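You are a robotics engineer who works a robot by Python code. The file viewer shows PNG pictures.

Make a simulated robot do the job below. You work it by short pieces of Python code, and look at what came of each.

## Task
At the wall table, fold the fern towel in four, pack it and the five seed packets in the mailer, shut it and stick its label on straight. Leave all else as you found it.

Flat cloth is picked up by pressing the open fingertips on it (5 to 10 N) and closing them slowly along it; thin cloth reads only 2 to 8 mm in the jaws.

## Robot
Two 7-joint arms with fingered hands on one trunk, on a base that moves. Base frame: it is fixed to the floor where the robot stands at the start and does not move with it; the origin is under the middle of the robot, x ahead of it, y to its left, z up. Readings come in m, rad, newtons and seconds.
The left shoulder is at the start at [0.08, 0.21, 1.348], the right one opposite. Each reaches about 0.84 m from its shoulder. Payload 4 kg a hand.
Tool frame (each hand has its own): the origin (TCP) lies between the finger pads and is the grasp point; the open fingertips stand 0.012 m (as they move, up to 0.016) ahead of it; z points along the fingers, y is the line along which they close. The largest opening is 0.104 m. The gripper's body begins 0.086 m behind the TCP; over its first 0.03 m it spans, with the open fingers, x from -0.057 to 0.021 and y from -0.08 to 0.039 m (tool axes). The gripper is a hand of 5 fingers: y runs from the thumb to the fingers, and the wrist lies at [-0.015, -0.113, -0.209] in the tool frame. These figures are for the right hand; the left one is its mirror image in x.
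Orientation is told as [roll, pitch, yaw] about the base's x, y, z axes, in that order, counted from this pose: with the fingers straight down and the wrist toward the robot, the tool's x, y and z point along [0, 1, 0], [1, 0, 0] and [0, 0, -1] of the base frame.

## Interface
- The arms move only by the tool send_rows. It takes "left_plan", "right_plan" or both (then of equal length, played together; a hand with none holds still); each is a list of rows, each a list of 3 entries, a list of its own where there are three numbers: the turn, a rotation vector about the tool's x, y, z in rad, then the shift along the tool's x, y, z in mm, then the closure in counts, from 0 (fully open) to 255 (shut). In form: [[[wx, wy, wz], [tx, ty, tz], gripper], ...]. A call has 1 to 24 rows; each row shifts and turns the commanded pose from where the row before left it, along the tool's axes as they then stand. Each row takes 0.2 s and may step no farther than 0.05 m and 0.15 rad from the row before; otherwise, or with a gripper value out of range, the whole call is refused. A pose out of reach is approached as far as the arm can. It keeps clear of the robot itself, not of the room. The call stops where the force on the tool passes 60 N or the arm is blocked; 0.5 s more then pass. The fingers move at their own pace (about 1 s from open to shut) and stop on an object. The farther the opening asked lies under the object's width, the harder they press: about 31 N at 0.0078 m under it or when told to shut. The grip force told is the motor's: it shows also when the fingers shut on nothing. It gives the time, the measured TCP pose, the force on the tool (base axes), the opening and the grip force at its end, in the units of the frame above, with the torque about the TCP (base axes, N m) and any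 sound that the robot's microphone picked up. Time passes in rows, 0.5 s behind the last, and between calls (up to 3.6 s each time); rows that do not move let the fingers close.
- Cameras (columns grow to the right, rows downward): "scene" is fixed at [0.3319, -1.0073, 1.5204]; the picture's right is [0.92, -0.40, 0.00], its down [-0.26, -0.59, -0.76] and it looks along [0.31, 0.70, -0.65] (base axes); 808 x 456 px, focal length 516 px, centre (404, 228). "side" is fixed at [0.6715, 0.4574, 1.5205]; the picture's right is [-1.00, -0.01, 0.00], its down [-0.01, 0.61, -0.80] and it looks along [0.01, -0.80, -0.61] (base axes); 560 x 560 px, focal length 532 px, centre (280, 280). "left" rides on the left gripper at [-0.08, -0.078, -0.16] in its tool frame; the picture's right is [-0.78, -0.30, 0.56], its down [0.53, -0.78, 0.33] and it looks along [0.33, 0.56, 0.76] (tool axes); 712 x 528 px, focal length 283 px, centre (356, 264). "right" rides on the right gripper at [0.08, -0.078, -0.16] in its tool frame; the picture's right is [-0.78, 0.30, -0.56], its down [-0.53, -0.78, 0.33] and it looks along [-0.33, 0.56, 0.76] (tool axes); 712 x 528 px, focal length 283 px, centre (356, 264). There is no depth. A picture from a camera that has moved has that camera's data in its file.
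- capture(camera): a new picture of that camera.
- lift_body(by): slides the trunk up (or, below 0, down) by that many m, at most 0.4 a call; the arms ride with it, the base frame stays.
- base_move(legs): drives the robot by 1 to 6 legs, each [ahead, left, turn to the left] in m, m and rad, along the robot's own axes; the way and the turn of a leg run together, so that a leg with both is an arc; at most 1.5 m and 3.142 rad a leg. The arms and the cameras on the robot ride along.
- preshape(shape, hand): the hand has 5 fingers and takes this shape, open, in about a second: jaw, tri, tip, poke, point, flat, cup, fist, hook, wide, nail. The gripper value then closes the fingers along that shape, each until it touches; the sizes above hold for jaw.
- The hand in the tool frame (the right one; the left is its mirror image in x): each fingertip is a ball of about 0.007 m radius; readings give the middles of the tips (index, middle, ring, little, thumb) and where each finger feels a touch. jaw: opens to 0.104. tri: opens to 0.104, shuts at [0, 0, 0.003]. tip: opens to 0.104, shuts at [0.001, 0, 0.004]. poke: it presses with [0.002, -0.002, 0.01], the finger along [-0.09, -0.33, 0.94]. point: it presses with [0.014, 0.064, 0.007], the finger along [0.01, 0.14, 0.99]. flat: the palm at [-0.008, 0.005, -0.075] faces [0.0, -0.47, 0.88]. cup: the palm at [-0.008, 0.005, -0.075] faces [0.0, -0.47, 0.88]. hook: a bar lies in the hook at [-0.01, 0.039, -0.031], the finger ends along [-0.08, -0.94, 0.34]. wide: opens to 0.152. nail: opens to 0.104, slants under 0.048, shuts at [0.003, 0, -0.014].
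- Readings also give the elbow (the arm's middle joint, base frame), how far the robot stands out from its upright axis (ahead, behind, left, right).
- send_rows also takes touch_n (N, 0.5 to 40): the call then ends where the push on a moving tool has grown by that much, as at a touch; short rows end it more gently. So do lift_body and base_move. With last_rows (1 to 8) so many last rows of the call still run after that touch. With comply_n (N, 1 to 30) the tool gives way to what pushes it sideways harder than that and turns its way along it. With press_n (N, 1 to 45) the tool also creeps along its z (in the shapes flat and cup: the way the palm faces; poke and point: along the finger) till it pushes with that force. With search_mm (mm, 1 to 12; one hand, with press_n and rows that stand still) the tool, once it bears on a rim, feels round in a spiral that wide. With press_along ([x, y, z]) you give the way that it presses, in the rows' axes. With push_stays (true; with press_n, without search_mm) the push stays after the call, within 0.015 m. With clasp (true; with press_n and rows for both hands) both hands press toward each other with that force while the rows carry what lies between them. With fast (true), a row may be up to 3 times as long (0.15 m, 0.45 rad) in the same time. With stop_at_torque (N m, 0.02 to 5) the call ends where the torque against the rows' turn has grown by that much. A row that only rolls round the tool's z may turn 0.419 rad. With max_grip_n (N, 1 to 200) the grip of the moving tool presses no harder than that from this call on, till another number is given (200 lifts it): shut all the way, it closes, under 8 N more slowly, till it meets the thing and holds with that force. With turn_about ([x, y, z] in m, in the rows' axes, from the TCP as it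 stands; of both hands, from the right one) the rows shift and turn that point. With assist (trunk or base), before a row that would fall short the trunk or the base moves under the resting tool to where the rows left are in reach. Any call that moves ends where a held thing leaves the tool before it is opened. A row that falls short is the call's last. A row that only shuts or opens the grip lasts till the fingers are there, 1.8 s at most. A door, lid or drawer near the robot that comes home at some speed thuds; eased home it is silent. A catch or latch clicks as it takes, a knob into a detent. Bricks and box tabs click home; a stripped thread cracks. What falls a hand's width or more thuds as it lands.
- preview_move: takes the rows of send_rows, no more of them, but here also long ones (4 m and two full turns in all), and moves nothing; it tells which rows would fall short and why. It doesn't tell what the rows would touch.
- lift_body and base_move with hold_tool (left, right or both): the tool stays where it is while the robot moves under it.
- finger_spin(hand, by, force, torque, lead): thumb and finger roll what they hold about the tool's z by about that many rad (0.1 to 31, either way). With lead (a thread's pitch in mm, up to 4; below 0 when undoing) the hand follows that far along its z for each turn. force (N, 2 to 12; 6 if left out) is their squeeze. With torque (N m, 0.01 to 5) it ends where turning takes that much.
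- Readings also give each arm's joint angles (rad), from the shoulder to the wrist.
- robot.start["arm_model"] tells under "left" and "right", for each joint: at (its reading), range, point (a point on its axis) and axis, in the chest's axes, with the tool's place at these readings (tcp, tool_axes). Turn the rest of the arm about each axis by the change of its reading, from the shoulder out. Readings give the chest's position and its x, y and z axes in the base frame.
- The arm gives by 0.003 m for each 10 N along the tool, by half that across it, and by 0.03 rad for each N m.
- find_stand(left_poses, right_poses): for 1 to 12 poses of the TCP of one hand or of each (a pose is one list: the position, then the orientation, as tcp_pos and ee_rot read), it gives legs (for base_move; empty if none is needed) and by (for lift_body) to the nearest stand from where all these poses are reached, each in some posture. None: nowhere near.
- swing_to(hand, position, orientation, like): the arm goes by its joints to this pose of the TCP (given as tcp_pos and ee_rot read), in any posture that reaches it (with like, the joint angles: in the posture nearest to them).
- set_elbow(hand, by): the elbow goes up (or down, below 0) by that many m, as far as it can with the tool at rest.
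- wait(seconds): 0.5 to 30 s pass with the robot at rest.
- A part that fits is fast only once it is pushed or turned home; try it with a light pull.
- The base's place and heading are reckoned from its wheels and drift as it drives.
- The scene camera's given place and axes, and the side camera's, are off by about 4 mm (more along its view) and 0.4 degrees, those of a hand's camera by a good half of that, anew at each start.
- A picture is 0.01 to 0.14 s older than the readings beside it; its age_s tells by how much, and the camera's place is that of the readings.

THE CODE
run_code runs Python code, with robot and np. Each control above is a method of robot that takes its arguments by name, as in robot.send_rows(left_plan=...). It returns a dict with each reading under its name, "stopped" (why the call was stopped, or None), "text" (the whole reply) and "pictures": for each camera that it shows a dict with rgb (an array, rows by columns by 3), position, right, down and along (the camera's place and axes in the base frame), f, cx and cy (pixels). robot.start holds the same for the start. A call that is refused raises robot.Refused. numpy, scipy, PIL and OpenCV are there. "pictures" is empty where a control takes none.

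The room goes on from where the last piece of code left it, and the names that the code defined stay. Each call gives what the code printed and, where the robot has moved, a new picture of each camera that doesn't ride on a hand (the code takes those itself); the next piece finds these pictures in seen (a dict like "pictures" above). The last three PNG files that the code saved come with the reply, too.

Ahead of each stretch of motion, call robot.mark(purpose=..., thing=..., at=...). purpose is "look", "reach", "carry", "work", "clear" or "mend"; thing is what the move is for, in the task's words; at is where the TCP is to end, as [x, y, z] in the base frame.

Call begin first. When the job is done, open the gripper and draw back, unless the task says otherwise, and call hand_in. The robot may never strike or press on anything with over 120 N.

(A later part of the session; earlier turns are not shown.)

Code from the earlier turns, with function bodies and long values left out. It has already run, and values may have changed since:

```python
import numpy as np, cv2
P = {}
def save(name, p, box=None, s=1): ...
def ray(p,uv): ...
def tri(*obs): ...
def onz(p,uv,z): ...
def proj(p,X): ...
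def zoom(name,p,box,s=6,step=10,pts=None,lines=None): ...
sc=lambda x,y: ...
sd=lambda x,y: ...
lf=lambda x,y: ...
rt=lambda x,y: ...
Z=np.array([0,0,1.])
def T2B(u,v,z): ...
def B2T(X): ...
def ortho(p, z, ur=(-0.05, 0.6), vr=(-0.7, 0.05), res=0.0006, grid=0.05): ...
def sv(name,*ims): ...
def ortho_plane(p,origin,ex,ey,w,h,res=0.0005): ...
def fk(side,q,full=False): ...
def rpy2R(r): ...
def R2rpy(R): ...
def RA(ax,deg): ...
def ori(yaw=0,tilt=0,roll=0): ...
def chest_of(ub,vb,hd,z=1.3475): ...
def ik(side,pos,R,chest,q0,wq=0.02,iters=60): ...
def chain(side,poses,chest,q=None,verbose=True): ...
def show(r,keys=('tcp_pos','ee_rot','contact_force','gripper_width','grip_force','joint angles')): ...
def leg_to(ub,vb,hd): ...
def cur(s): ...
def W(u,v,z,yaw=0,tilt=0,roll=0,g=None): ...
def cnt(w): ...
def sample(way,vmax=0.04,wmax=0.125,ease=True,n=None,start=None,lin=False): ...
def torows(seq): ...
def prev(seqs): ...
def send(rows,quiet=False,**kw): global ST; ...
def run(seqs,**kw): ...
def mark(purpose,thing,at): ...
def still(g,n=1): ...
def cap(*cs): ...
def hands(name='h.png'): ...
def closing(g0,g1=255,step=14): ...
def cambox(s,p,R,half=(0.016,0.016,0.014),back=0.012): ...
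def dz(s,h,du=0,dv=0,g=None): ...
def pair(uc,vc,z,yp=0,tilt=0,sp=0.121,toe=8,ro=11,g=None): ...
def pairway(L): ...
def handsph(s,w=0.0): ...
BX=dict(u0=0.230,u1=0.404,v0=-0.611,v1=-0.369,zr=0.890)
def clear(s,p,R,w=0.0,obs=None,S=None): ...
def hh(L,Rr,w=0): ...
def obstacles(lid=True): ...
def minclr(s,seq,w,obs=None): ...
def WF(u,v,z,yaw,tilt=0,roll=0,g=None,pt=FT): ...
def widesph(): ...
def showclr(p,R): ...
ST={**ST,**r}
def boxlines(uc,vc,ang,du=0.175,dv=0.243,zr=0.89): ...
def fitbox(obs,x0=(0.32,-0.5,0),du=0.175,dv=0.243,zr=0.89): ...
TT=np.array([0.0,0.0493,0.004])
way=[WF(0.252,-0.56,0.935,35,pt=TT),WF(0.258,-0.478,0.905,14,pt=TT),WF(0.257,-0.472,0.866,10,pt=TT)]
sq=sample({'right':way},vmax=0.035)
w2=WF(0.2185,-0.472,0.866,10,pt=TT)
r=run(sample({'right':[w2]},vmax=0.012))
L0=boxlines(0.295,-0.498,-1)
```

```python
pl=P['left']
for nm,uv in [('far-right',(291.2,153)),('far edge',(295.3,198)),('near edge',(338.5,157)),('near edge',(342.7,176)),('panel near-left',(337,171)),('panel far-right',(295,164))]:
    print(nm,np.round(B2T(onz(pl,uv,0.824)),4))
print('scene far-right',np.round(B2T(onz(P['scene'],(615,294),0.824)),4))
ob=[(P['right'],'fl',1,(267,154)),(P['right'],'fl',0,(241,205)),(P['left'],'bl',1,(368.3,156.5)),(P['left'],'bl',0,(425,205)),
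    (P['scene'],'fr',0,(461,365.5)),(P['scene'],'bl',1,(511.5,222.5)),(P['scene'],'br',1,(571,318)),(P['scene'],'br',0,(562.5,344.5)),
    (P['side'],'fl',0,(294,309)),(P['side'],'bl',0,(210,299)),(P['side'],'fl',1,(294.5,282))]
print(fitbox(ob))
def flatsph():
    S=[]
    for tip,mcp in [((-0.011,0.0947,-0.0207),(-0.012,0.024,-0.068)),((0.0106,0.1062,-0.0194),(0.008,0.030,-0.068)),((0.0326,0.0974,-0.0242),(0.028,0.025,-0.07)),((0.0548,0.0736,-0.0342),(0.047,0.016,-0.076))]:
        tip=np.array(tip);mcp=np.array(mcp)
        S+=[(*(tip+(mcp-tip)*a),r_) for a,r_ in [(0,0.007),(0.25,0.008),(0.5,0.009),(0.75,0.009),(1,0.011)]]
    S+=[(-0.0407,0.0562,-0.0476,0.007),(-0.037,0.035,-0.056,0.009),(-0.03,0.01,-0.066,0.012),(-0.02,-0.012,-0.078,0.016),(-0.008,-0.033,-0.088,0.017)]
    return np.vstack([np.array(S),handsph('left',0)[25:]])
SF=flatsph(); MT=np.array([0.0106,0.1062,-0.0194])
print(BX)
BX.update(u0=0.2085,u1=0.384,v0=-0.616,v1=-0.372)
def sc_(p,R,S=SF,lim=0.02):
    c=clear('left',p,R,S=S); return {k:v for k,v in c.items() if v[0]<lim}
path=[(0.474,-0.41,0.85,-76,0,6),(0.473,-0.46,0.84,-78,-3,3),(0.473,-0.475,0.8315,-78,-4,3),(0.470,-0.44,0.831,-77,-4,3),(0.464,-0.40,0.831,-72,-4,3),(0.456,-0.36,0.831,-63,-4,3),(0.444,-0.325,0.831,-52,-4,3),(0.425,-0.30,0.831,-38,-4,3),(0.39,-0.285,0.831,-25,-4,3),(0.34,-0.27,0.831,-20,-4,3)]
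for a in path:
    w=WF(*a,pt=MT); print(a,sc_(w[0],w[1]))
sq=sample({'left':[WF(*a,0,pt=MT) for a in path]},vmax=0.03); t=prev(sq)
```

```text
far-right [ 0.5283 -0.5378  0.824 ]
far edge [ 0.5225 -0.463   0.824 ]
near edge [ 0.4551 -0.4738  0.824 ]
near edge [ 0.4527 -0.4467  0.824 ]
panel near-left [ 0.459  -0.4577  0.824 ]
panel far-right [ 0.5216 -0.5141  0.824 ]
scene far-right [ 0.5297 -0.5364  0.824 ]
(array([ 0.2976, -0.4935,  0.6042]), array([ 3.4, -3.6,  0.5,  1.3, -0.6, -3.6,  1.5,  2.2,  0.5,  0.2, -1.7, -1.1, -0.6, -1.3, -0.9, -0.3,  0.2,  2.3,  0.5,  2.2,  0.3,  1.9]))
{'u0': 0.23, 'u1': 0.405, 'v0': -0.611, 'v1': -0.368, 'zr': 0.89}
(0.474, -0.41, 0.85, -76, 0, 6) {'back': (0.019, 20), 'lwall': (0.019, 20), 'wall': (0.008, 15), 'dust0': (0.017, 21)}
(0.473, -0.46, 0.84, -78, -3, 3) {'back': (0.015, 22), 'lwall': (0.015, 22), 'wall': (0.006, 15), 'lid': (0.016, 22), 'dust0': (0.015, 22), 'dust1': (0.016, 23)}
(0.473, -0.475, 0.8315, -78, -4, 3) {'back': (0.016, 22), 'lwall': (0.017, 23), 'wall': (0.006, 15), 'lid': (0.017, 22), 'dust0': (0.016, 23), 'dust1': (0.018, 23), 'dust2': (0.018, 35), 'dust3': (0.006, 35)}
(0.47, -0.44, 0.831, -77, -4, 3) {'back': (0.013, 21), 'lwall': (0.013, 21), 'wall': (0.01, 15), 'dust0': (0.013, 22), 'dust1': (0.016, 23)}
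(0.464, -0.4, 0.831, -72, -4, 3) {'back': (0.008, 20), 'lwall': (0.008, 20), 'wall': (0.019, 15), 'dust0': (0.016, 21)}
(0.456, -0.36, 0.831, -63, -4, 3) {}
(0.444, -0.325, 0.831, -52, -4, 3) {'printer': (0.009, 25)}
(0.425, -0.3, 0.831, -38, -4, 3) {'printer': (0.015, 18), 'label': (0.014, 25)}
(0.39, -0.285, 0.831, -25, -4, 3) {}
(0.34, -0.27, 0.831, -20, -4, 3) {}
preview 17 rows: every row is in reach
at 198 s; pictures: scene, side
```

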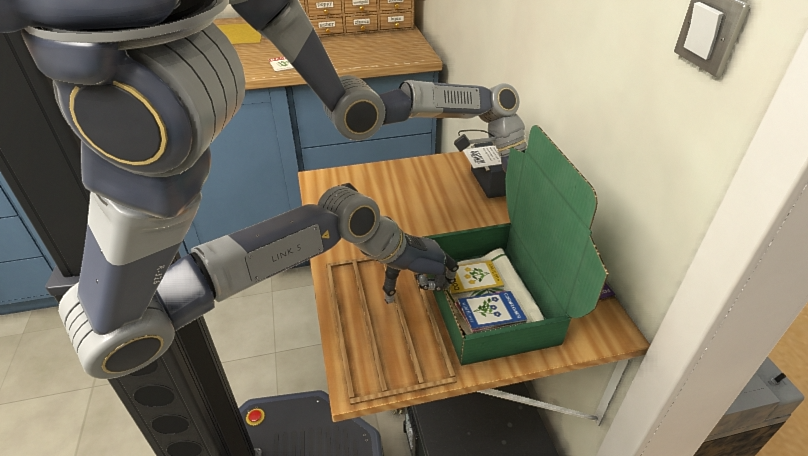

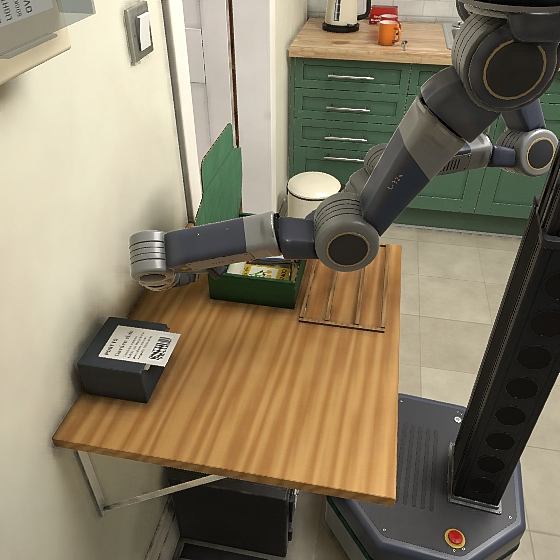

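```python
UH,ZH,VC,HW=0.3825,0.889,-0.494,0.1105
def lidpt(s,w,n,phi=90):
    a=np.radians(phi); return np.array([UH-s*np.cos(a)-n*np.sin(a),VC+w,ZH+s*np.sin(a)-n*np.cos(a)])
def flappt(sg,s,d,th,phi=90,off=0):
    a=np.radians(th); return lidpt(s,sg*(HW+d*np.cos(a)+off*np.sin(a)),d*np.sin(a)-off*np.cos(a),phi)
def chest_now():
    return np.array(ST['chest position']),np.array(ST['chest axes']).T
CH=chest_now()
for fam in ('A','B'):
  for rho in (30,50,70,90):
    print('fam',fam,'rho',rho)
    qs={'left':np.array(ST['left_joint angles']),'right':np.array([0.569, 0.059, -0.26, 1.836, 0.675, -1.799, -1.342])}
    for th in ((0,20,40,55,70) if fam=='A' else (125,90,60,40,20)):
        out=[];ps={}
        for s,sg in (('left',1),('right',-1)):
            p=T2B(*flappt(sg,0.125,0.04,th))
            R=ori(sg*th,0,-sg*rho) if fam=='A' else ori(sg*(th-180),0,sg*rho)
            q,e,m,pts=ik(s,p,R,CH,qs[s]); qs[s]=q; ps[s]=(p,R)
            out.append('%s e%.3f m%.2f el%s'%(s[0],e,m,np.round(B2T(pts[3]),2)))
        print('  ',th,out,hh(ps['left'],ps['right']))
```

```text
fam A rho 30
   0 ['l e0.000 m0.66 el[ 0.   -0.27  1.05]', 'r e0.000 m0.70 el[-0.   -0.72  1.07]'] 0.273
   20 ['l e0.000 m0.67 el[-0.04 -0.26  1.05]', 'r e0.000 m0.81 el[-0.05 -0.7   1.05]'] 0.222
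   40 ['l e0.000 m0.62 el[-0.06 -0.25  1.05]', 'r e0.000 m0.70 el[-0.07 -0.69  1.05]'] 0.152
   55 ['l e0.000 m0.59 el[-0.05 -0.26  1.05]', 'r e0.000 m0.67 el[-0.07 -0.69  1.05]'] 0.102
   70 ['l e0.000 m0.38 el[-0.02 -0.28  1.05]', 'r e0.000 m0.46 el[-0.04 -0.68  1.05]'] 0.006
fam A rho 50
   0 ['l e0.000 m0.69 el[-0.   -0.27  1.05]', 'r e0.000 m0.72 el[-0.01 -0.72  1.06]'] 0.273
   20 ['l e0.000 m0.73 el[-0.08 -0.26  1.05]', 'r e0.000 m0.89 el[-0.07 -0.69  1.05]'] 0.272
   40 ['l e0.000 m0.61 el[-0.12 -0.24  1.06]', 'r e0.000 m0.71 el[-0.13 -0.67  1.05]'] 0.251
   55 ['l e0.000 m0.63 el[-0.12 -0.24  1.06]', 'r e0.000 m0.67 el[-0.14 -0.66  1.05]'] 0.166
   70 ['l e0.000 m0.71 el[-0.08 -0.24  1.05]', 'r e0.000 m0.73 el[-0.12 -0.68  1.05]'] 0.042
fam A rho 70
   0 ['l e0.000 m0.67 el[-0.   -0.27  1.05]', 'r e0.000 m0.69 el[-0.01 -0.72  1.06]'] 0.275
   20 ['l e0.000 m0.90 el[-0.1  -0.25  1.05]', 'r e0.000 m1.04 el[-0.08 -0.68  1.05]'] 0.271
   40 ['l e0.000 m0.75 el[-0.16 -0.26  1.07]', 'r e0.000 m0.85 el[-0.15 -0.65  1.06]'] 0.254
   55 ['l e0.000 m0.60 el[-0.18 -0.37  1.1 ]', 'r e0.000 m0.79 el[-0.18 -0.6   1.07]'] 0.203
   70 ['l e0.000 m0.22 el[-0.15 -0.48  1.18]', 'r e0.000 m0.41 el[-0.16 -0.47  1.14]'] 0.064
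fam A rho 90
   0 ['l e0.000 m0.59 el[ 0.01 -0.27  1.05]', 'r e0.000 m0.61 el[ 0.01 -0.72  1.07]'] 0.279
   20 ['l e0.000 m1.00 el[-0.1  -0.25  1.05]', 'r e0.000 m0.99 el[-0.08 -0.68  1.05]'] 0.271
   40 ['l e0.000 m0.67 el[-0.16 -0.3   1.07]', 'r e0.000 m0.85 el[-0.15 -0.65  1.06]'] 0.253
   55 ['l e0.000 m0.51 el[-0.15 -0.42  1.12]', 'r e0.000 m0.73 el[-0.16 -0.56  1.08]'] 0.212
   70 ['l e0.000 m0.26 el[-0.12 -0.49  1.17]', 'r e0.000 m0.39 el[-0.13 -0.46  1.14]'] 0.069
fam B rho 30
   125 ['l e0.000 m0.67 el[-0.03 -0.26  1.05]', 'r e0.000 m0.74 el[-0.04 -0.7   1.05]'] 0.063
   90 ['l e0.000 m0.52 el[-0.01 -0.26  1.05]', 'r e0.000 m0.57 el[-0.02 -0.74  1.07]'] 0.127
   60 ['l e0.000 m0.29 el[ 0.05 -0.19  1.08]', 'r e0.000 m0.50 el[ 0.04 -0.84  1.13]'] 0.178
   40 ['l e0.000 m0.40 el[ 0.11 -0.09  1.15]', 'r e0.000 m0.41 el[ 0.1  -0.86  1.2 ]'] 0.203
   20 ['l e0.000 m0.31 el[ 0.17 -0.1   1.22]', 'r e0.000 m0.19 el[ 0.15 -0.82  1.24]'] 0.219
fam B rho 50
   125 ['l e0.000 m0.68 el[-0.07 -0.24  1.05]', 'r e0.000 m0.70 el[-0.1  -0.68  1.05]'] 0.045
   90 ['l e0.000 m0.63 el[-0.09 -0.25  1.05]', 'r e0.000 m0.76 el[-0.09 -0.69  1.05]'] 0.127
   60 ['l e0.000 m0.34 el[-0.   -0.25  1.05]', 'r e0.000 m0.47 el[-0.01 -0.78  1.08]'] 0.192
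   40 ['l e0.000 m0.28 el[ 0.06 -0.16  1.09]', 'r e0.000 m0.31 el[ 0.05 -0.85  1.14]'] 0.225
   20 ['l e0.000 m0.13 el[ 0.13 -0.1   1.17]', 'r e0.027 m0.00 el[ 0.13 -0.82  1.2 ]'] 0.243
fam B rho 70
   125 ['l e0.000 m0.80 el[-0.1  -0.23  1.05]', 'r e0.000 m0.79 el[-0.16 -0.64  1.06]'] 0.031
   90 ['l e0.000 m0.53 el[-0.09 -0.09  1.1 ]', 'r e0.000 m0.44 el[-0.14 -0.68  1.05]'] 0.127
   60 ['l e0.000 m0.21 el[-0.04 -0.05  1.13]', 'r e0.000 m0.13 el[-0.03 -0.69  1.06]'] 0.199
   40 ['l e0.070 m0.00 el[ 0.01 -0.05  1.14]', 'r e0.012 m0.00 el[ 0.03 -0.79  1.1 ]'] 0.24
   20 ['l e0.253 m0.00 el[ 0.02 -0.02  1.18]', 'r e0.138 m0.00 el[ 0.12 -0.8   1.17]'] 0.26
fam B rho 90
   125 ['l e0.000 m0.98 el[-0.12 -0.24  1.06]', 'r e0.000 m0.67 el[-0.18 -0.56  1.09]'] 0.01
   90 ['l e0.000 m0.37 el[-0.06 -0.06  1.12]', 'r e0.000 m0.92 el[-0.17 -0.71  1.06]'] 0.127
   60 ['l e0.020 m0.00 el[ 0.03 -0.    1.21]', 'r e0.000 m0.28 el[-0.03 -0.67  1.05]'] 0.204
   40 ['l e0.212 m0.00 el[0.04 0.01 1.24]', 'r e0.000 m0.14 el[ 0.03 -0.77  1.09]'] 0.246
   20 ['l e0.379 m0.00 el[0.04 0.01 1.24]', 'r e0.241 m0.00 el[ 0.17 -0.75  1.22]'] 0.27
at 198 s; pictures: none, as the robot has not moved
```

```python
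wl=[WF(0.474,-0.435,0.850,-77,-1,3,0,pt=MT),WF(0.474,-0.463,0.843,-78,-3,1,0,pt=MT),WF(0.4745,-0.471,0.8335,-78,-4,0,0,pt=MT)]
wr=[WF(0.226,-0.475,0.905,10,pt=TT),WF(0.25,-0.52,0.99,10,pt=TT),W(0.245,-0.575,1.09,10,0,0,cnt(0.05))]
sq=sample({'left':wl,'right':wr},vmax=0.04)
t=prev(sq)
print([min(v[0] for v in clear('left',x[0],x[1],S=SF).values()) for x in sq['left']])
print([hh(a[:2],b[:2],0.08) for a,b in zip(sq['left'],sq['right'])])
assert t.startswith('every row')
mark('reach','foxglove seed packet',wl[-1][0])
r=run(sq)
print(r.get('left_touch'), B2T(cur('left')[0]+cur('left')[1]@MT))
zloc=[float(x) for x in cur('left')[1].T@(-Z)]
r=send({'left':still(0,4)},press_n=3,press_along=zloc)
print(r.get('left_touch'),r['left_fingertips'], B2T(cur('left')[0]+cur('left')[1]@MT))
cap('side','left','right','scene')
sv('h.png',P['left']['rgb'],P['right']['rgb'])
```

```text
preview 9 rows: every row is in reach
[0.008, 0.007, 0.006, 0.005, 0.005, 0.005, 0.004, 0.004, 0.004, 0.004]
[0.225, 0.216, 0.194, 0.188, 0.193, 0.201, 0.211, 0.223, 0.236, 0.242]
t 200.3 stopped None
left T [ 0.441  -0.3708  0.8228] rot [0.003, 0.066, -1.546] F [0.7, -0.3, -0.4] w 0.0 g 0.1 q [0.049, 0.773, 0.058, 0.463, 0.579, -1.169, -1.587]
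right T [ 0.2422 -0.5745  1.0914] rot [0.005, 0.0, -0.01] F [-0.2, 0.0, -0.4] w 0.053 g 2.4 q [0.382, 0.382, -0.862, 2.21, 0.126, -1.822, 0.353]
None [ 0.4733 -0.4736  0.8352]
t 201.6 stopped None
left T [ 0.4419 -0.3686  0.8175] rot [-0.005, 0.065, -1.545] F [-0.8, 0.0, 0.3] w 0.0 g 0.0 q [0.051, 0.791, 0.061, 0.414, 0.583, -1.15, -1.602]
right T [ 0.2424 -0.5741  1.0917] rot [0.005, 0.0, -0.01] F [0.0, 0.0, 0.1] w 0.0499 g 0.0 q [0.379, 0.384, -0.862, 2.208, 0.127, -1.822, 0.354]
[None, [0.0102, 0.1084, -0.0151], None, None, None] [[-0.0109, 0.0939, -0.0227], [0.0114, 0.1074, -0.0212], [0.0326, 0.0974, -0.0242], [0.0541, 0.074, -0.0344], [-0.0415, 0.0567, -0.0472]] [ 0.4744 -0.4713  0.8299]
at 202 s; pictures: scene, side, h.png
```

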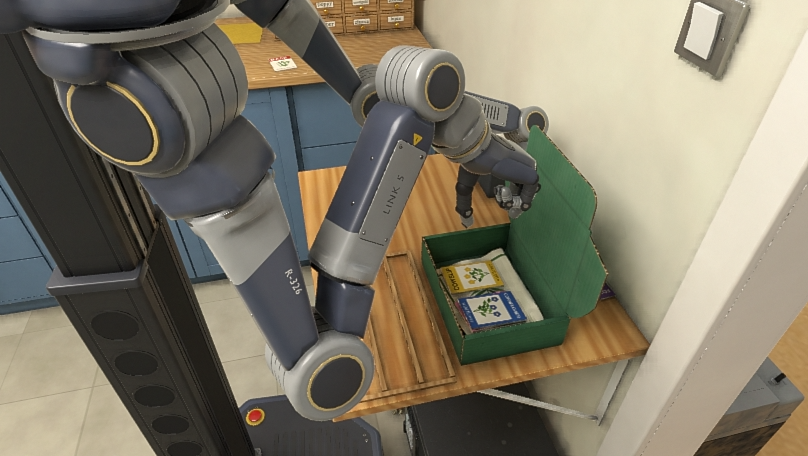

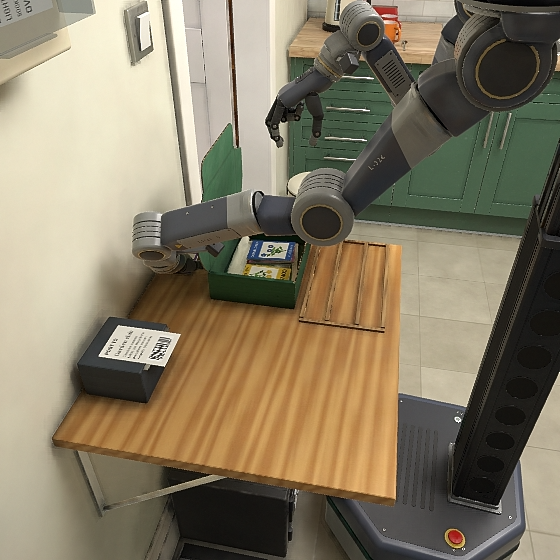

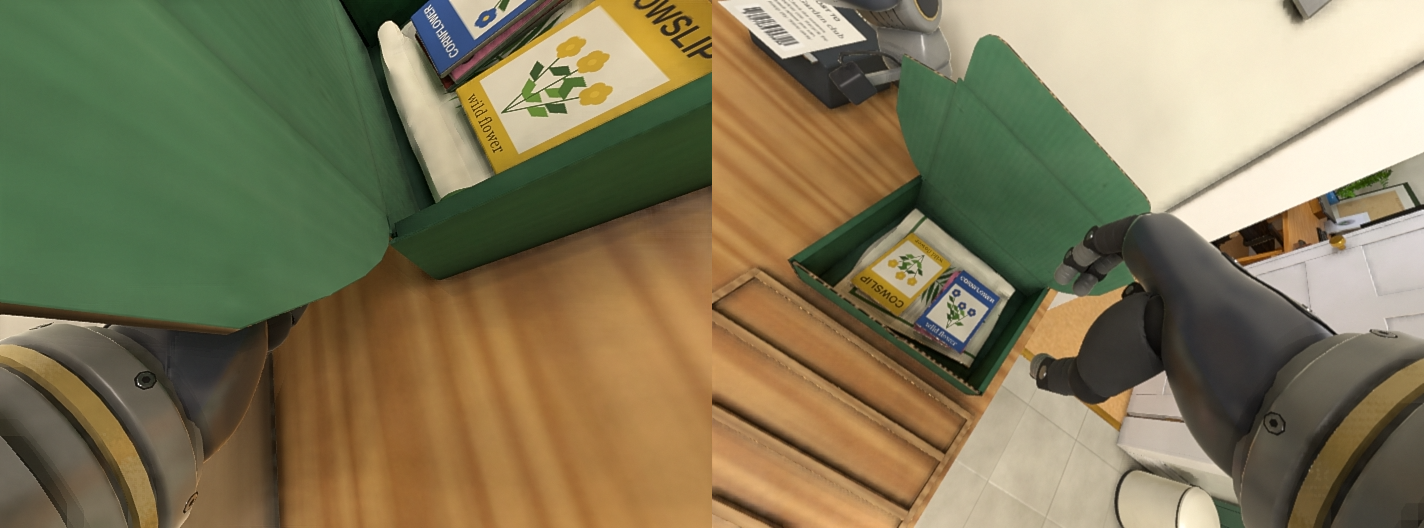

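```python
p,R=cur('left'); z0=B2T(p+R@MT)[2]
path1=[(0.471,-0.44,z0,-77,-4,0),(0.465,-0.40,z0,-73,-4,0),(0.457,-0.36,z0,-64,-4,0)]
sq=sample({'left':[WF(*a,0,pt=MT) for a in path1]},vmax=0.014)
print([min(v[0] for v in clear('left',x[0],x[1],S=SF).values()) for x in sq['left']])
mark('carry','foxglove seed packet',sq['left'][-1][0])
r=run(sq,press_n=2,press_along=zloc)
print(r.get('left_touch'),r['left_fingertips'], B2T(cur('left')[0]+cur('left')[1]@MT))
cap('side','left','right','scene')
sv('h.png',P['left']['rgb'],P['right']['rgb'])
```

```text
[0.004, 0.004, 0.006, 0.008, 0.01, 0.012, 0.013, 0.011, 0.013, 0.019, 0.018, 0.018]
t 204.3 stopped None
left T [ 0.3984 -0.268   0.818 ] rot [0.0, 0.065, -1.298] F [-0.5, 0.1, 3.4] w 0.0 g 0.1 q [0.234, 0.515, 0.105, 0.848, 0.543, -1.269, -1.501]
right T [ 0.2425 -0.5741  1.0917] rot [0.005, 0.0, -0.01] F [0.4, 0.3, 0.1] w 0.0499 g 0.1 q [0.379, 0.386, -0.86, 2.206, 0.127, -1.82, 0.354]
[None, [0.0113, 0.1058, -0.0142], None, None, None] [[-0.0109, 0.0939, -0.0227], [0.0112, 0.1048, -0.0186], [0.0326, 0.0974, -0.0242], [0.0541, 0.0751, -0.0347], [-0.0415, 0.0567, -0.0472]] [ 0.455  -0.3597  0.8305]
at 204 s; pictures: scene, side, h.png
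```

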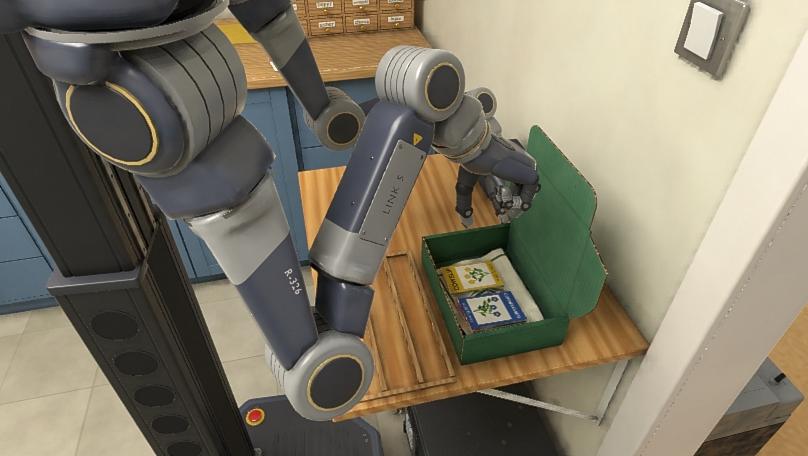

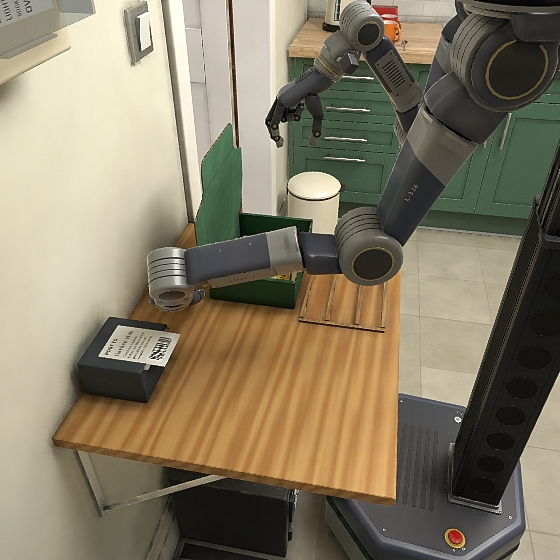

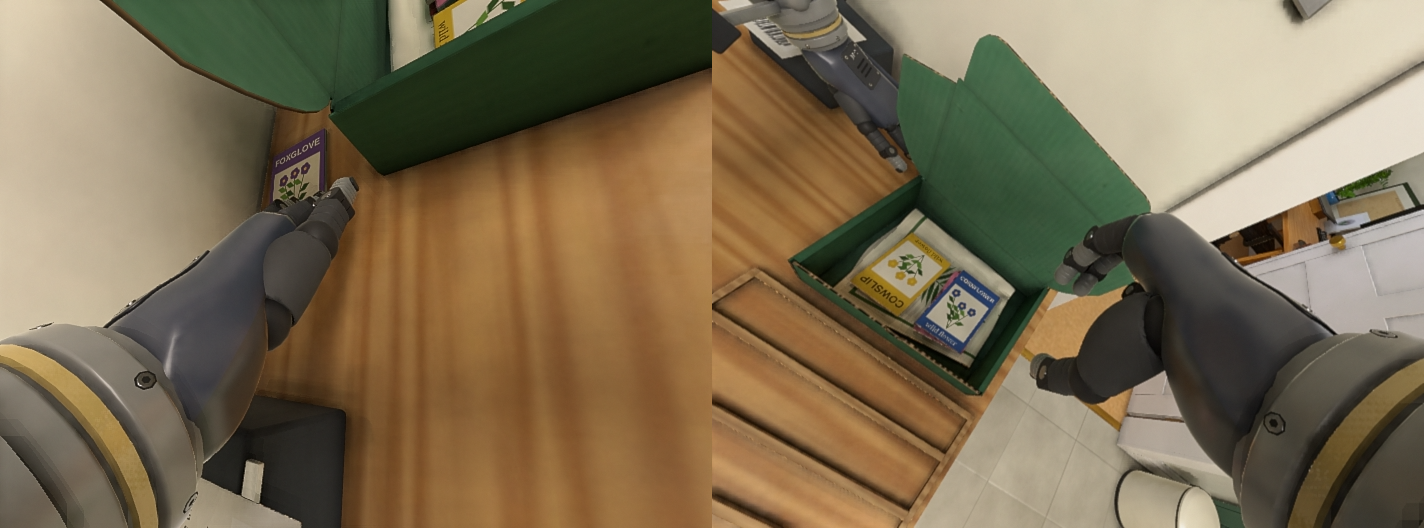

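```python
pl=P['left']
sv('a.png',zoom(None,pl,(250,110,380,230),8))
sv('b.png',ortho(pl,0.824,(0.3,0.56),(-0.52,-0.2),0.0004))
```

```text
at 204 s; pictures: a.png, b.png
```

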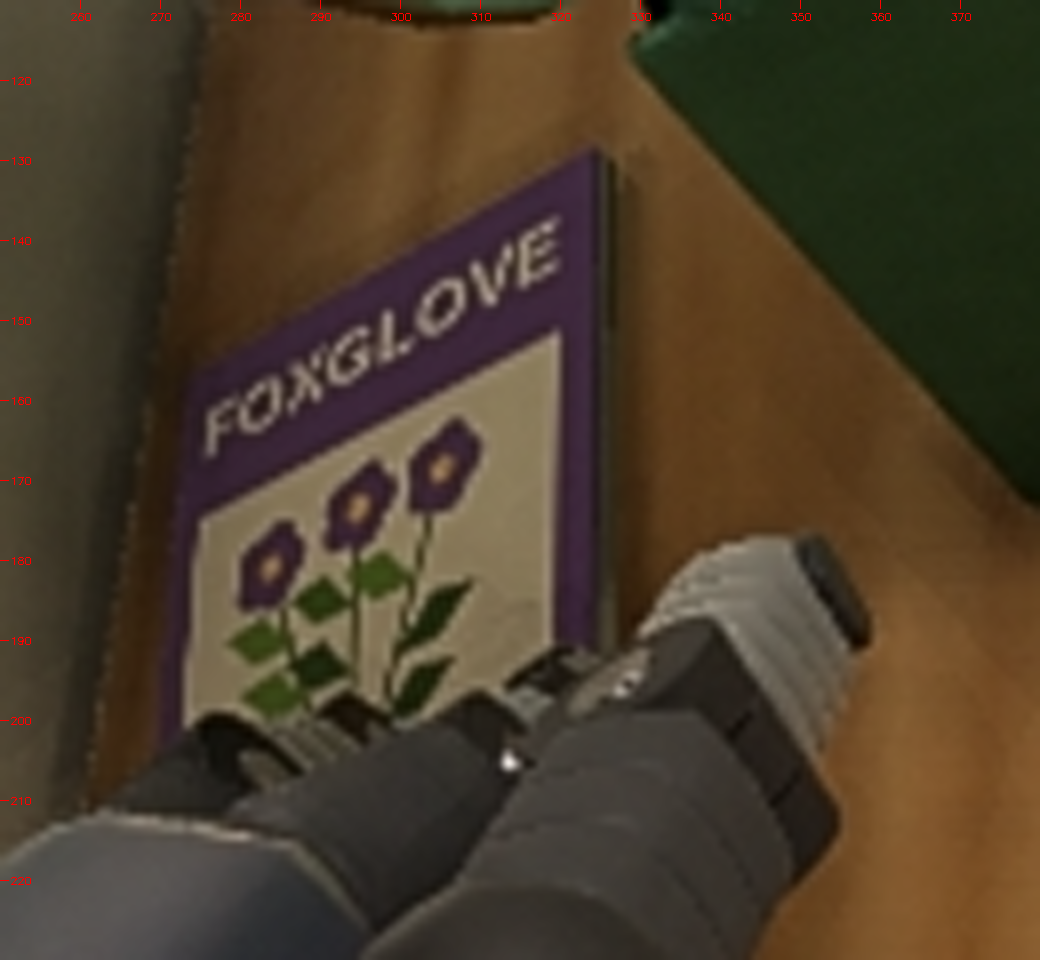

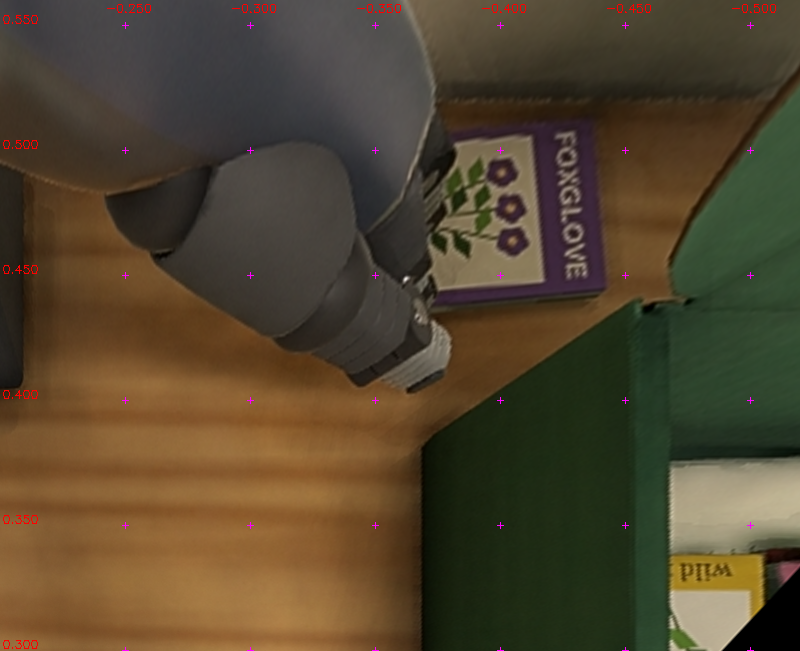

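```python
p,R=cur('left'); z0=B2T(p+R@MT)[2]
path2=[(0.444,-0.325,z0,-52,-4,0),(0.423,-0.297,z0,-38,-4,0),(0.385,-0.272,z0,-22,-4,0),(0.315,-0.245,z0,-5,-4,0)]
sq=sample({'left':[WF(*a,0,pt=MT) for a in path2]},vmax=0.018,wmax=0.09)
t=prev(sq)
for x in sq['left']: print(sc_(x[0],x[1],lim=0.015),hh(x[:2],cur('right'),0.08))
assert t.startswith('every row')
assert min(min(v[0] for v in clear('left',x[0],x[1],S=SF).values()) for x in sq['left'])>0.004
mark('carry','foxglove seed packet',sq['left'][-1][0])
r=run(sq,press_n=2,press_along=zloc)
print(r.get('left_touch'),r['left_fingertips'], B2T(cur('left')[0]+cur('left')[1]@MT))
cap('side','left','right','scene')
sv('h.png',P['left']['rgb'],P['right']['rgb'])
sv('b.png',*[ortho(P[c],0.824,(0.24,0.5),(-0.40,-0.16),0.0004) for c in ('left','side')])
```

```text
preview 16 rows: every row is in reach
{} 0.309
{} 0.31
{'printer': (0.014, 26)} 0.31
{'printer': (0.007, 25)} 0.308
{'printer': (0.003, 25)} 0.305
{'printer': (0.005, 19), 'label': (0.012, 25)} 0.301
{'printer': (0.01, 18), 'label': (0.008, 25)} 0.297
{'printer': (0.012, 17), 'label': (0.011, 25)} 0.291
{} 0.286
{} 0.281
{} 0.277
{} 0.273
{} 0.268
{} 0.263
{} 0.26
{} 0.258
{} 0.257
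Traceback (most recent call last):
  File "code84", line 7, in <module>
    assert min(min(v[0] for v in clear('left',x[0],x[1],S=SF).values()) for x in sq['left'])>0.004
           ^^^^^^^^^^^^^^^^^^^^^^^^^^^^^^^^^^^^^^^^^^^^^^^^^^^^^^^^^^^^^^^^^^^^^^^^^^^^^^^^^^^^^^^
AssertionError
at 204 s; pictures: scene, side
```

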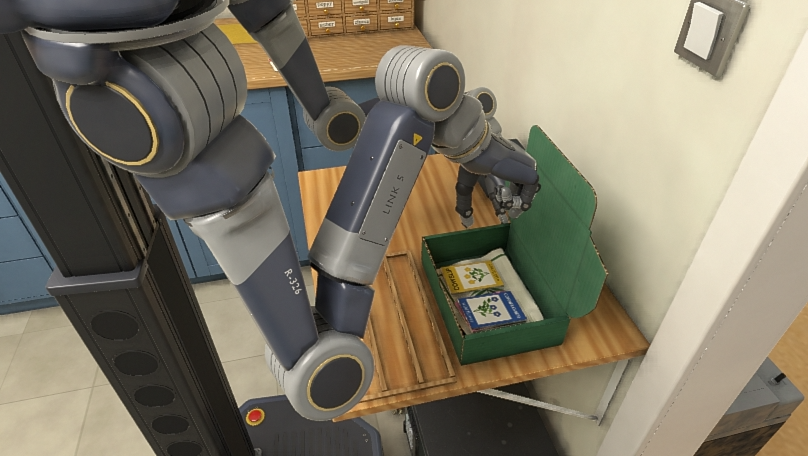

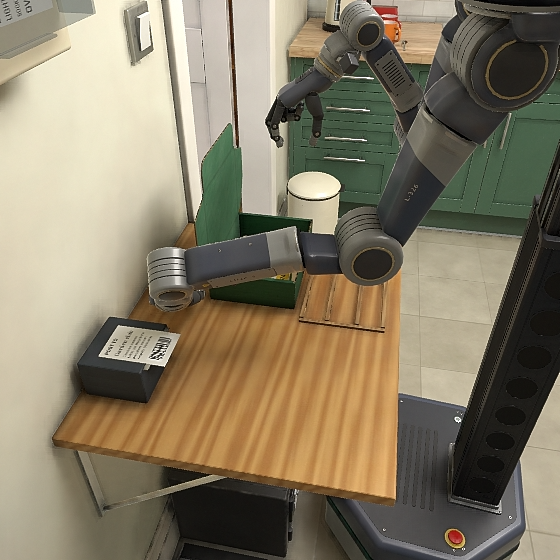

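```python
path2=[(0.445,-0.331,z0,-47,-5,0),(0.423,-0.302,z0,-30,-6,0),(0.385,-0.275,z0,-15,-6,0),(0.315,-0.245,z0,-2,-6,0)]
sq=sample({'left':[WF(*a,0,pt=MT) for a in path2]},vmax=0.018,wmax=0.09)
t=prev(sq)
for x in sq['left']: print(sc_(x[0],x[1],lim=0.015),hh(x[:2],cur('right'),0.08))
assert t.startswith('every row')
assert min(min(v[0] for v in clear('left',x[0],x[1],S=SF).values()) for x in sq['left'])>0.006
mark('carry','foxglove seed packet',sq['left'][-1][0])
r=run(sq,press_n=2,press_along=zloc)
print(r.get('left_touch'),r['left_fingertips'], B2T(cur('left')[0]+cur('left')[1]@MT))
cap('side','left','right','scene')
sv('h.png',P['left']['rgb'],P['right']['rgb'])
sv('b.png',*[ortho(P[c],0.824,(0.24,0.5),(-0.40,-0.16),0.0004) for c in ('left','side')])
```

```text
preview 17 rows: every row is in reach
{} 0.309
{} 0.306
{} 0.299
{} 0.293
{} 0.286
{} 0.279
{} 0.272
{} 0.265
{} 0.259
{} 0.254
{} 0.249
{} 0.246
{} 0.245
{} 0.243
{} 0.241
{} 0.241
{} 0.242
{} 0.243
t 208.2 stopped None
left T [ 0.2087 -0.2531  0.8166] rot [0.006, 0.095, -0.217] F [-0.2, -1.2, 1.6] w 0.0 g 0.1 q [0.134, -0.38, 0.051, 1.744, 0.11, -0.819, -0.182]
right T [ 0.2424 -0.5743  1.0917] rot [0.005, 0.0, -0.01] F [0.0, -0.5, 1.0] w 0.0499 g 0.0 q [0.379, 0.387, -0.86, 2.203, 0.129, -1.819, 0.354]
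[None, [0.0107, 0.1068, -0.0143], None, None, None] [[-0.0109, 0.0939, -0.0227], [0.0104, 0.1066, -0.0201], [0.0326, 0.0974, -0.0242], [0.0546, 0.0735, -0.0341], [-0.0415, 0.0567, -0.0472]] [ 0.3166 -0.2464  0.8259]
at 208 s; pictures: scene, side, h.png, b.png
```

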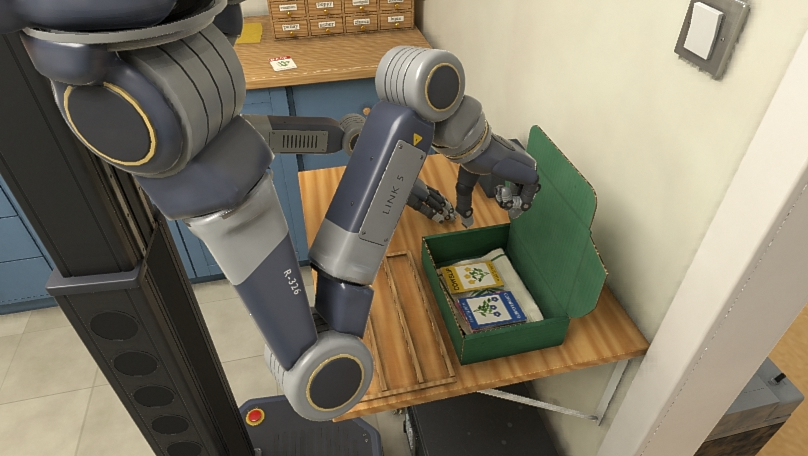

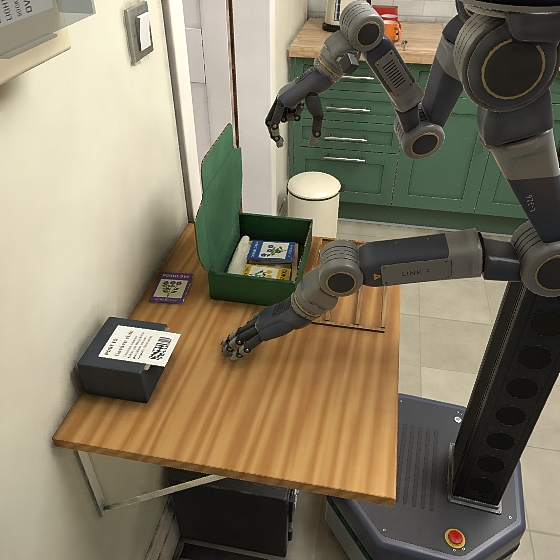

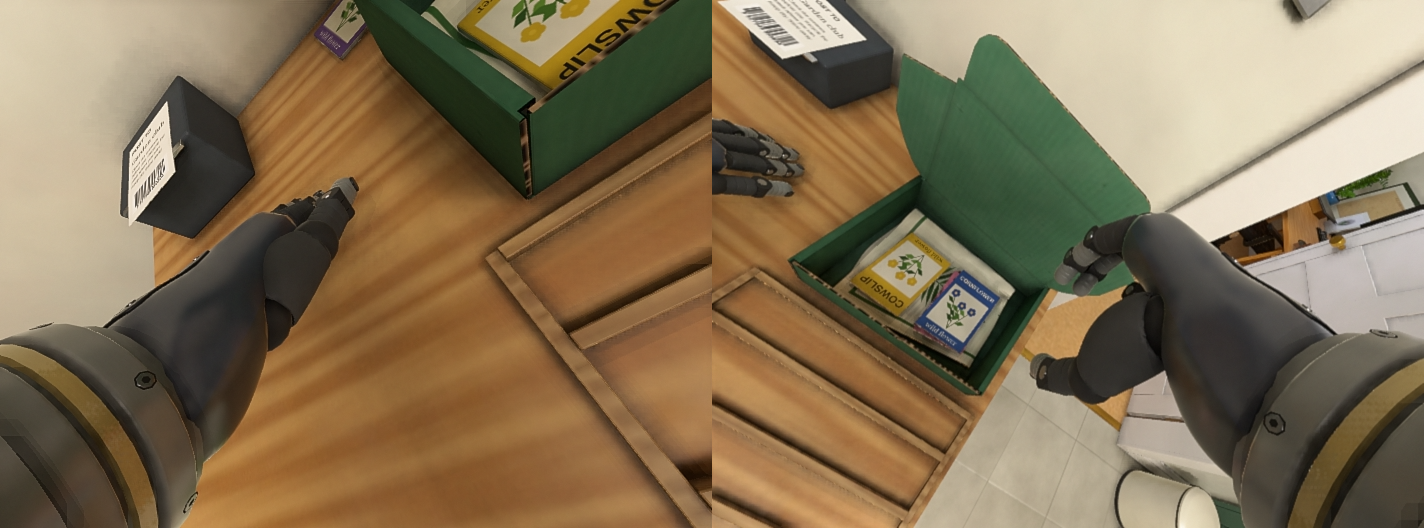

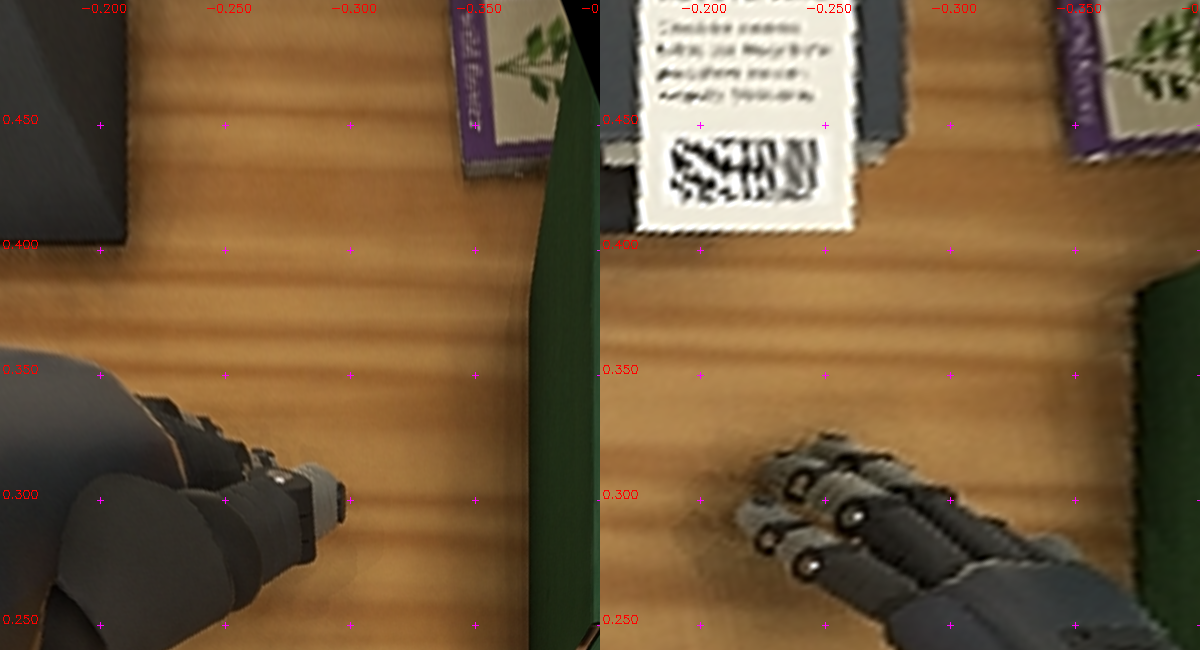

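```python
wl=[WF(0.335,-0.255,0.845,-6,-6,0,0,pt=MT),WF(0.41,-0.30,0.852,-27,-6,0,0,pt=MT),WF(0.462,-0.36,0.85,-53,-4,0,0,pt=MT),WF(0.481,-0.408,0.842,-66,-2,-1,0,pt=MT),WF(0.482,-0.414,0.8315,-67,-2,-1,0,pt=MT)]
sq=sample({'left':wl},vmax=0.04)
t=prev(sq)
for x in sq['left']: print(sc_(x[0],x[1],lim=0.015))
assert t.startswith('every row')
assert min(min(v[0] for v in clear('left',x[0],x[1],S=SF).values()) for x in sq['left'])>0.004
mark('mend','foxglove seed packet',wl[-1][0])
r=run(sq)
print(r.get('left_touch'), B2T(cur('left')[0]+cur('left')[1]@MT))
zloc=[float(x) for x in cur('left')[1].T@(-Z)]
r=send({'left':still(0,4)},press_n=5,press_along=zloc)
print(r.get('left_touch'),r['left_fingertips'], [np.round(B2T(cur('left')[0]+cur('left')[1]@np.array(x)),4) for x in r['left_fingertips']])
cap('side','left','right','scene')
sv('h.png',P['left']['rgb'],P['right']['rgb'])
```

```text
preview 12 rows: every row is in reach
{}
{}
{}
{}
{}
{}
{}
{}
{'dust0': (0.008, 20)}
{'back': (0.013, 20), 'lwall': (0.013, 20), 'dust0': (0.008, 20), 'dust1': (0.011, 21)}
{'dust0': (0.011, 21)}
{'wall': (0.007, 15)}
{'wall': (0.005, 15)}
t 211.1 stopped None
left T [ 0.4301 -0.3194  0.8132] rot [-0.029, 0.034, -1.348] F [1.2, 0.9, 1.1] w 0.0 g 0.1 q [0.141, 0.663, 0.12, 0.599, 0.571, -1.182, -1.513]
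right T [ 0.2428 -0.5743  1.0921] rot [0.005, 0.0, -0.01] F [0.2, -0.1, 0.0] w 0.0499 g 0.0 q [0.379, 0.384, -0.862, 2.208, 0.126, -1.822, 0.354]
[None, [0.0105, 0.1068, -0.0152], None, None, None] [ 0.4824 -0.4132  0.8287]
t 212.3 stopped None
left T [ 0.4302 -0.3188  0.8119] rot [-0.022, 0.024, -1.346] F [-0.2, 1.0, 4.8] w 0.0 g 0.0 q [0.143, 0.661, 0.126, 0.593, 0.579, -1.171, -1.529]
right T [ 0.2429 -0.5744  1.0921] rot [0.005, 0.0, -0.01] F [-0.5, -0.5, 0.1] w 0.0499 g 0.0 q [0.379, 0.386, -0.862, 2.206, 0.127, -1.82, 0.354]
[None, [0.0114, 0.1087, -0.0165], None, None, None] [[-0.0127, 0.0939, -0.022], [0.0098, 0.1065, -0.0213], [0.0326, 0.0974, -0.0242], [0.0545, 0.0745, -0.0344], [-0.0415, 0.0567, -0.0472]] [array([ 0.4563, -0.4103,  0.8319]), array([ 0.4819, -0.413 ,  0.8304]), array([ 0.4993, -0.3956,  0.833 ]), array([ 0.5107, -0.3661,  0.8433]), array([ 0.4159, -0.3879,  0.8586])]
at 212 s; pictures: scene, side, h.png
```

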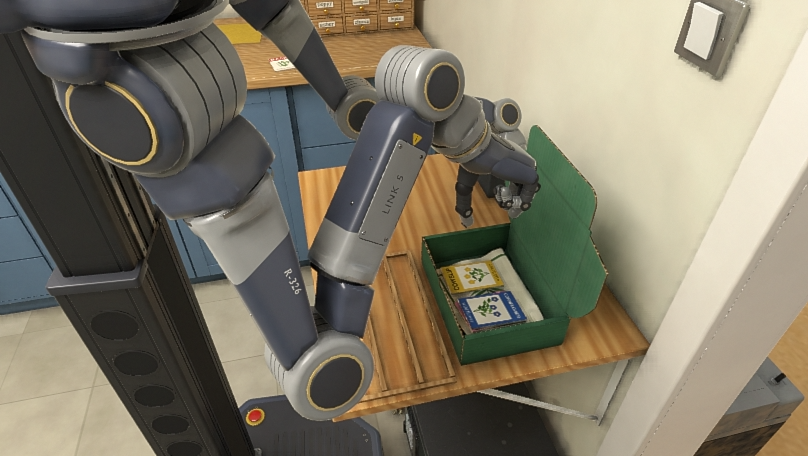

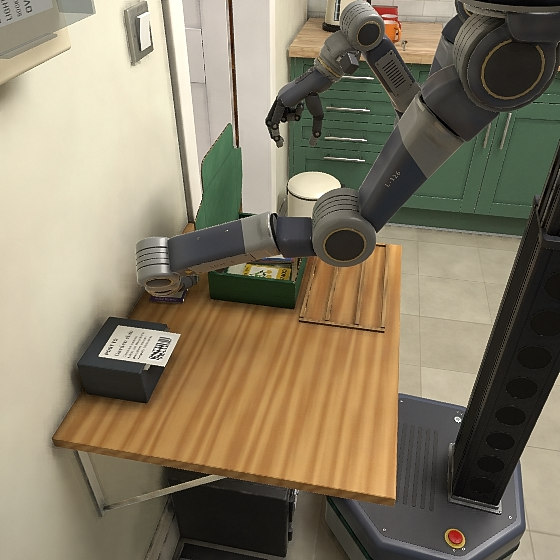

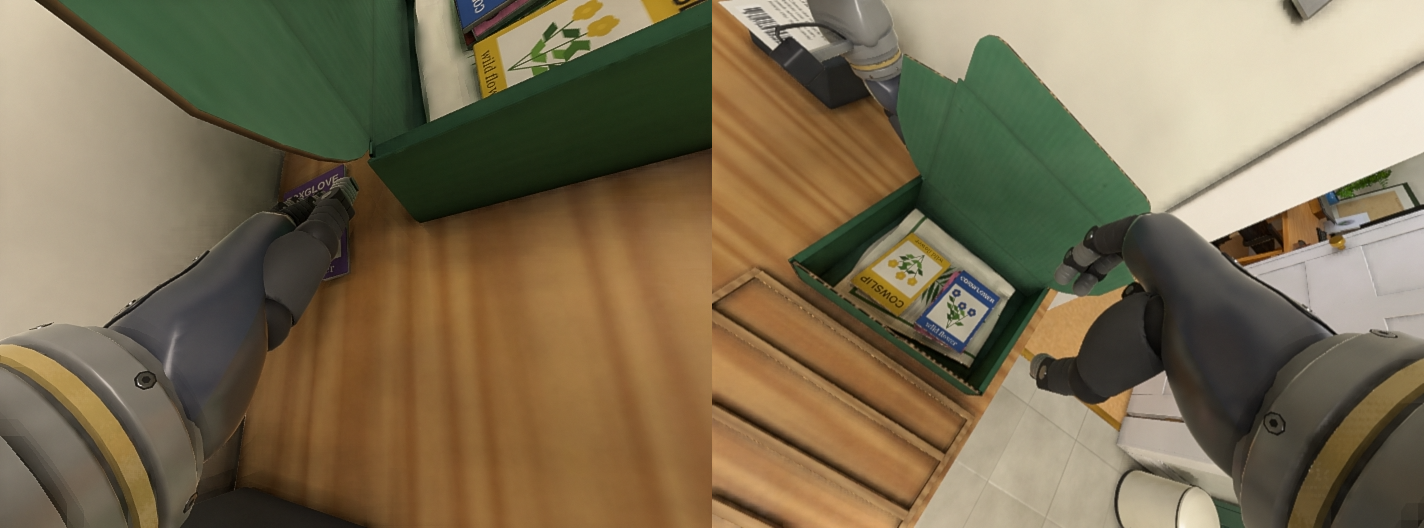

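```python
p,R=cur('left'); z0=B2T(p+R@MT)[2]; print(z0)
path3=[(0.479,-0.402,z0,-63,3,-1),(0.468,-0.368,z0,-50,5,-1),(0.447,-0.332,z0,-34,5,-1),(0.42,-0.308,z0,-20,5,-1)]
sq=sample({'left':[WF(*a,0,pt=MT) for a in path3]},vmax=0.010,wmax=0.07)
t=prev(sq)
for x in sq['left']: print(sc_(x[0],x[1],lim=0.012))
assert t.startswith('every row')
assert min(min(v[0] for v in clear('left',x[0],x[1],S=SF).values()) for x in sq['left'])>0.003
mark('carry','foxglove seed packet',sq['left'][-1][0])
r=send({'left':still(0,1)+torows(sq['left'])},press_n=5,press_along=zloc)
print(r.get('left_touch'), [np.round(B2T(cur('left')[0]+cur('left')[1]@np.array(x)),4) for x in r['left_fingertips']])
cap('side','left','right','scene')
sv('h.png',P['left']['rgb'],P['right']['rgb'])
sv('b.png',*[ortho(P[c],0.824,(0.28,0.54),(-0.45,-0.21),0.0004) for c in ('left','side')])
```

```text
0.8285080504512409
preview 16 rows: every row is in reach
{'wall': (0.004, 15)}
{'wall': (0.006, 15)}
{'wall': (0.011, 15)}
{}
{}
{'back': (0.01, 20), 'lwall': (0.01, 20)}
{'back': (0.009, 20), 'lwall': (0.009, 20)}
{'back': (0.01, 20), 'lwall': (0.01, 20)}
{}
{}
{}
{}
{}
{}
{}
{}
{}
t 216.2 stopped None
left T [ 0.3234 -0.2853  0.7983] rot [-0.001, -0.098, -0.538] F [1.2, -0.6, 6.3] w 0.0 g 0.2 q [0.016, -0.068, 0.194, 1.388, 0.524, -0.703, -0.768]
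right T [ 0.2428 -0.5749  1.0916] rot [0.005, 0.0, -0.01] F [-0.5, -0.2, 0.5] w 0.0499 g 0.0 q [0.379, 0.387, -0.86, 2.203, 0.129, -1.82, 0.354]
[None, [0.0109, 0.1061, -0.0162], None, None, None] [array([ 0.4058, -0.3289,  0.832 ]), array([ 0.4248, -0.3112,  0.828 ]), array([ 0.4234, -0.2877,  0.8319]), array([ 0.4078, -0.2582,  0.8405]), array([ 0.3575, -0.3422,  0.8509])]
at 216 s; pictures: scene, side, h.png, b.png
```

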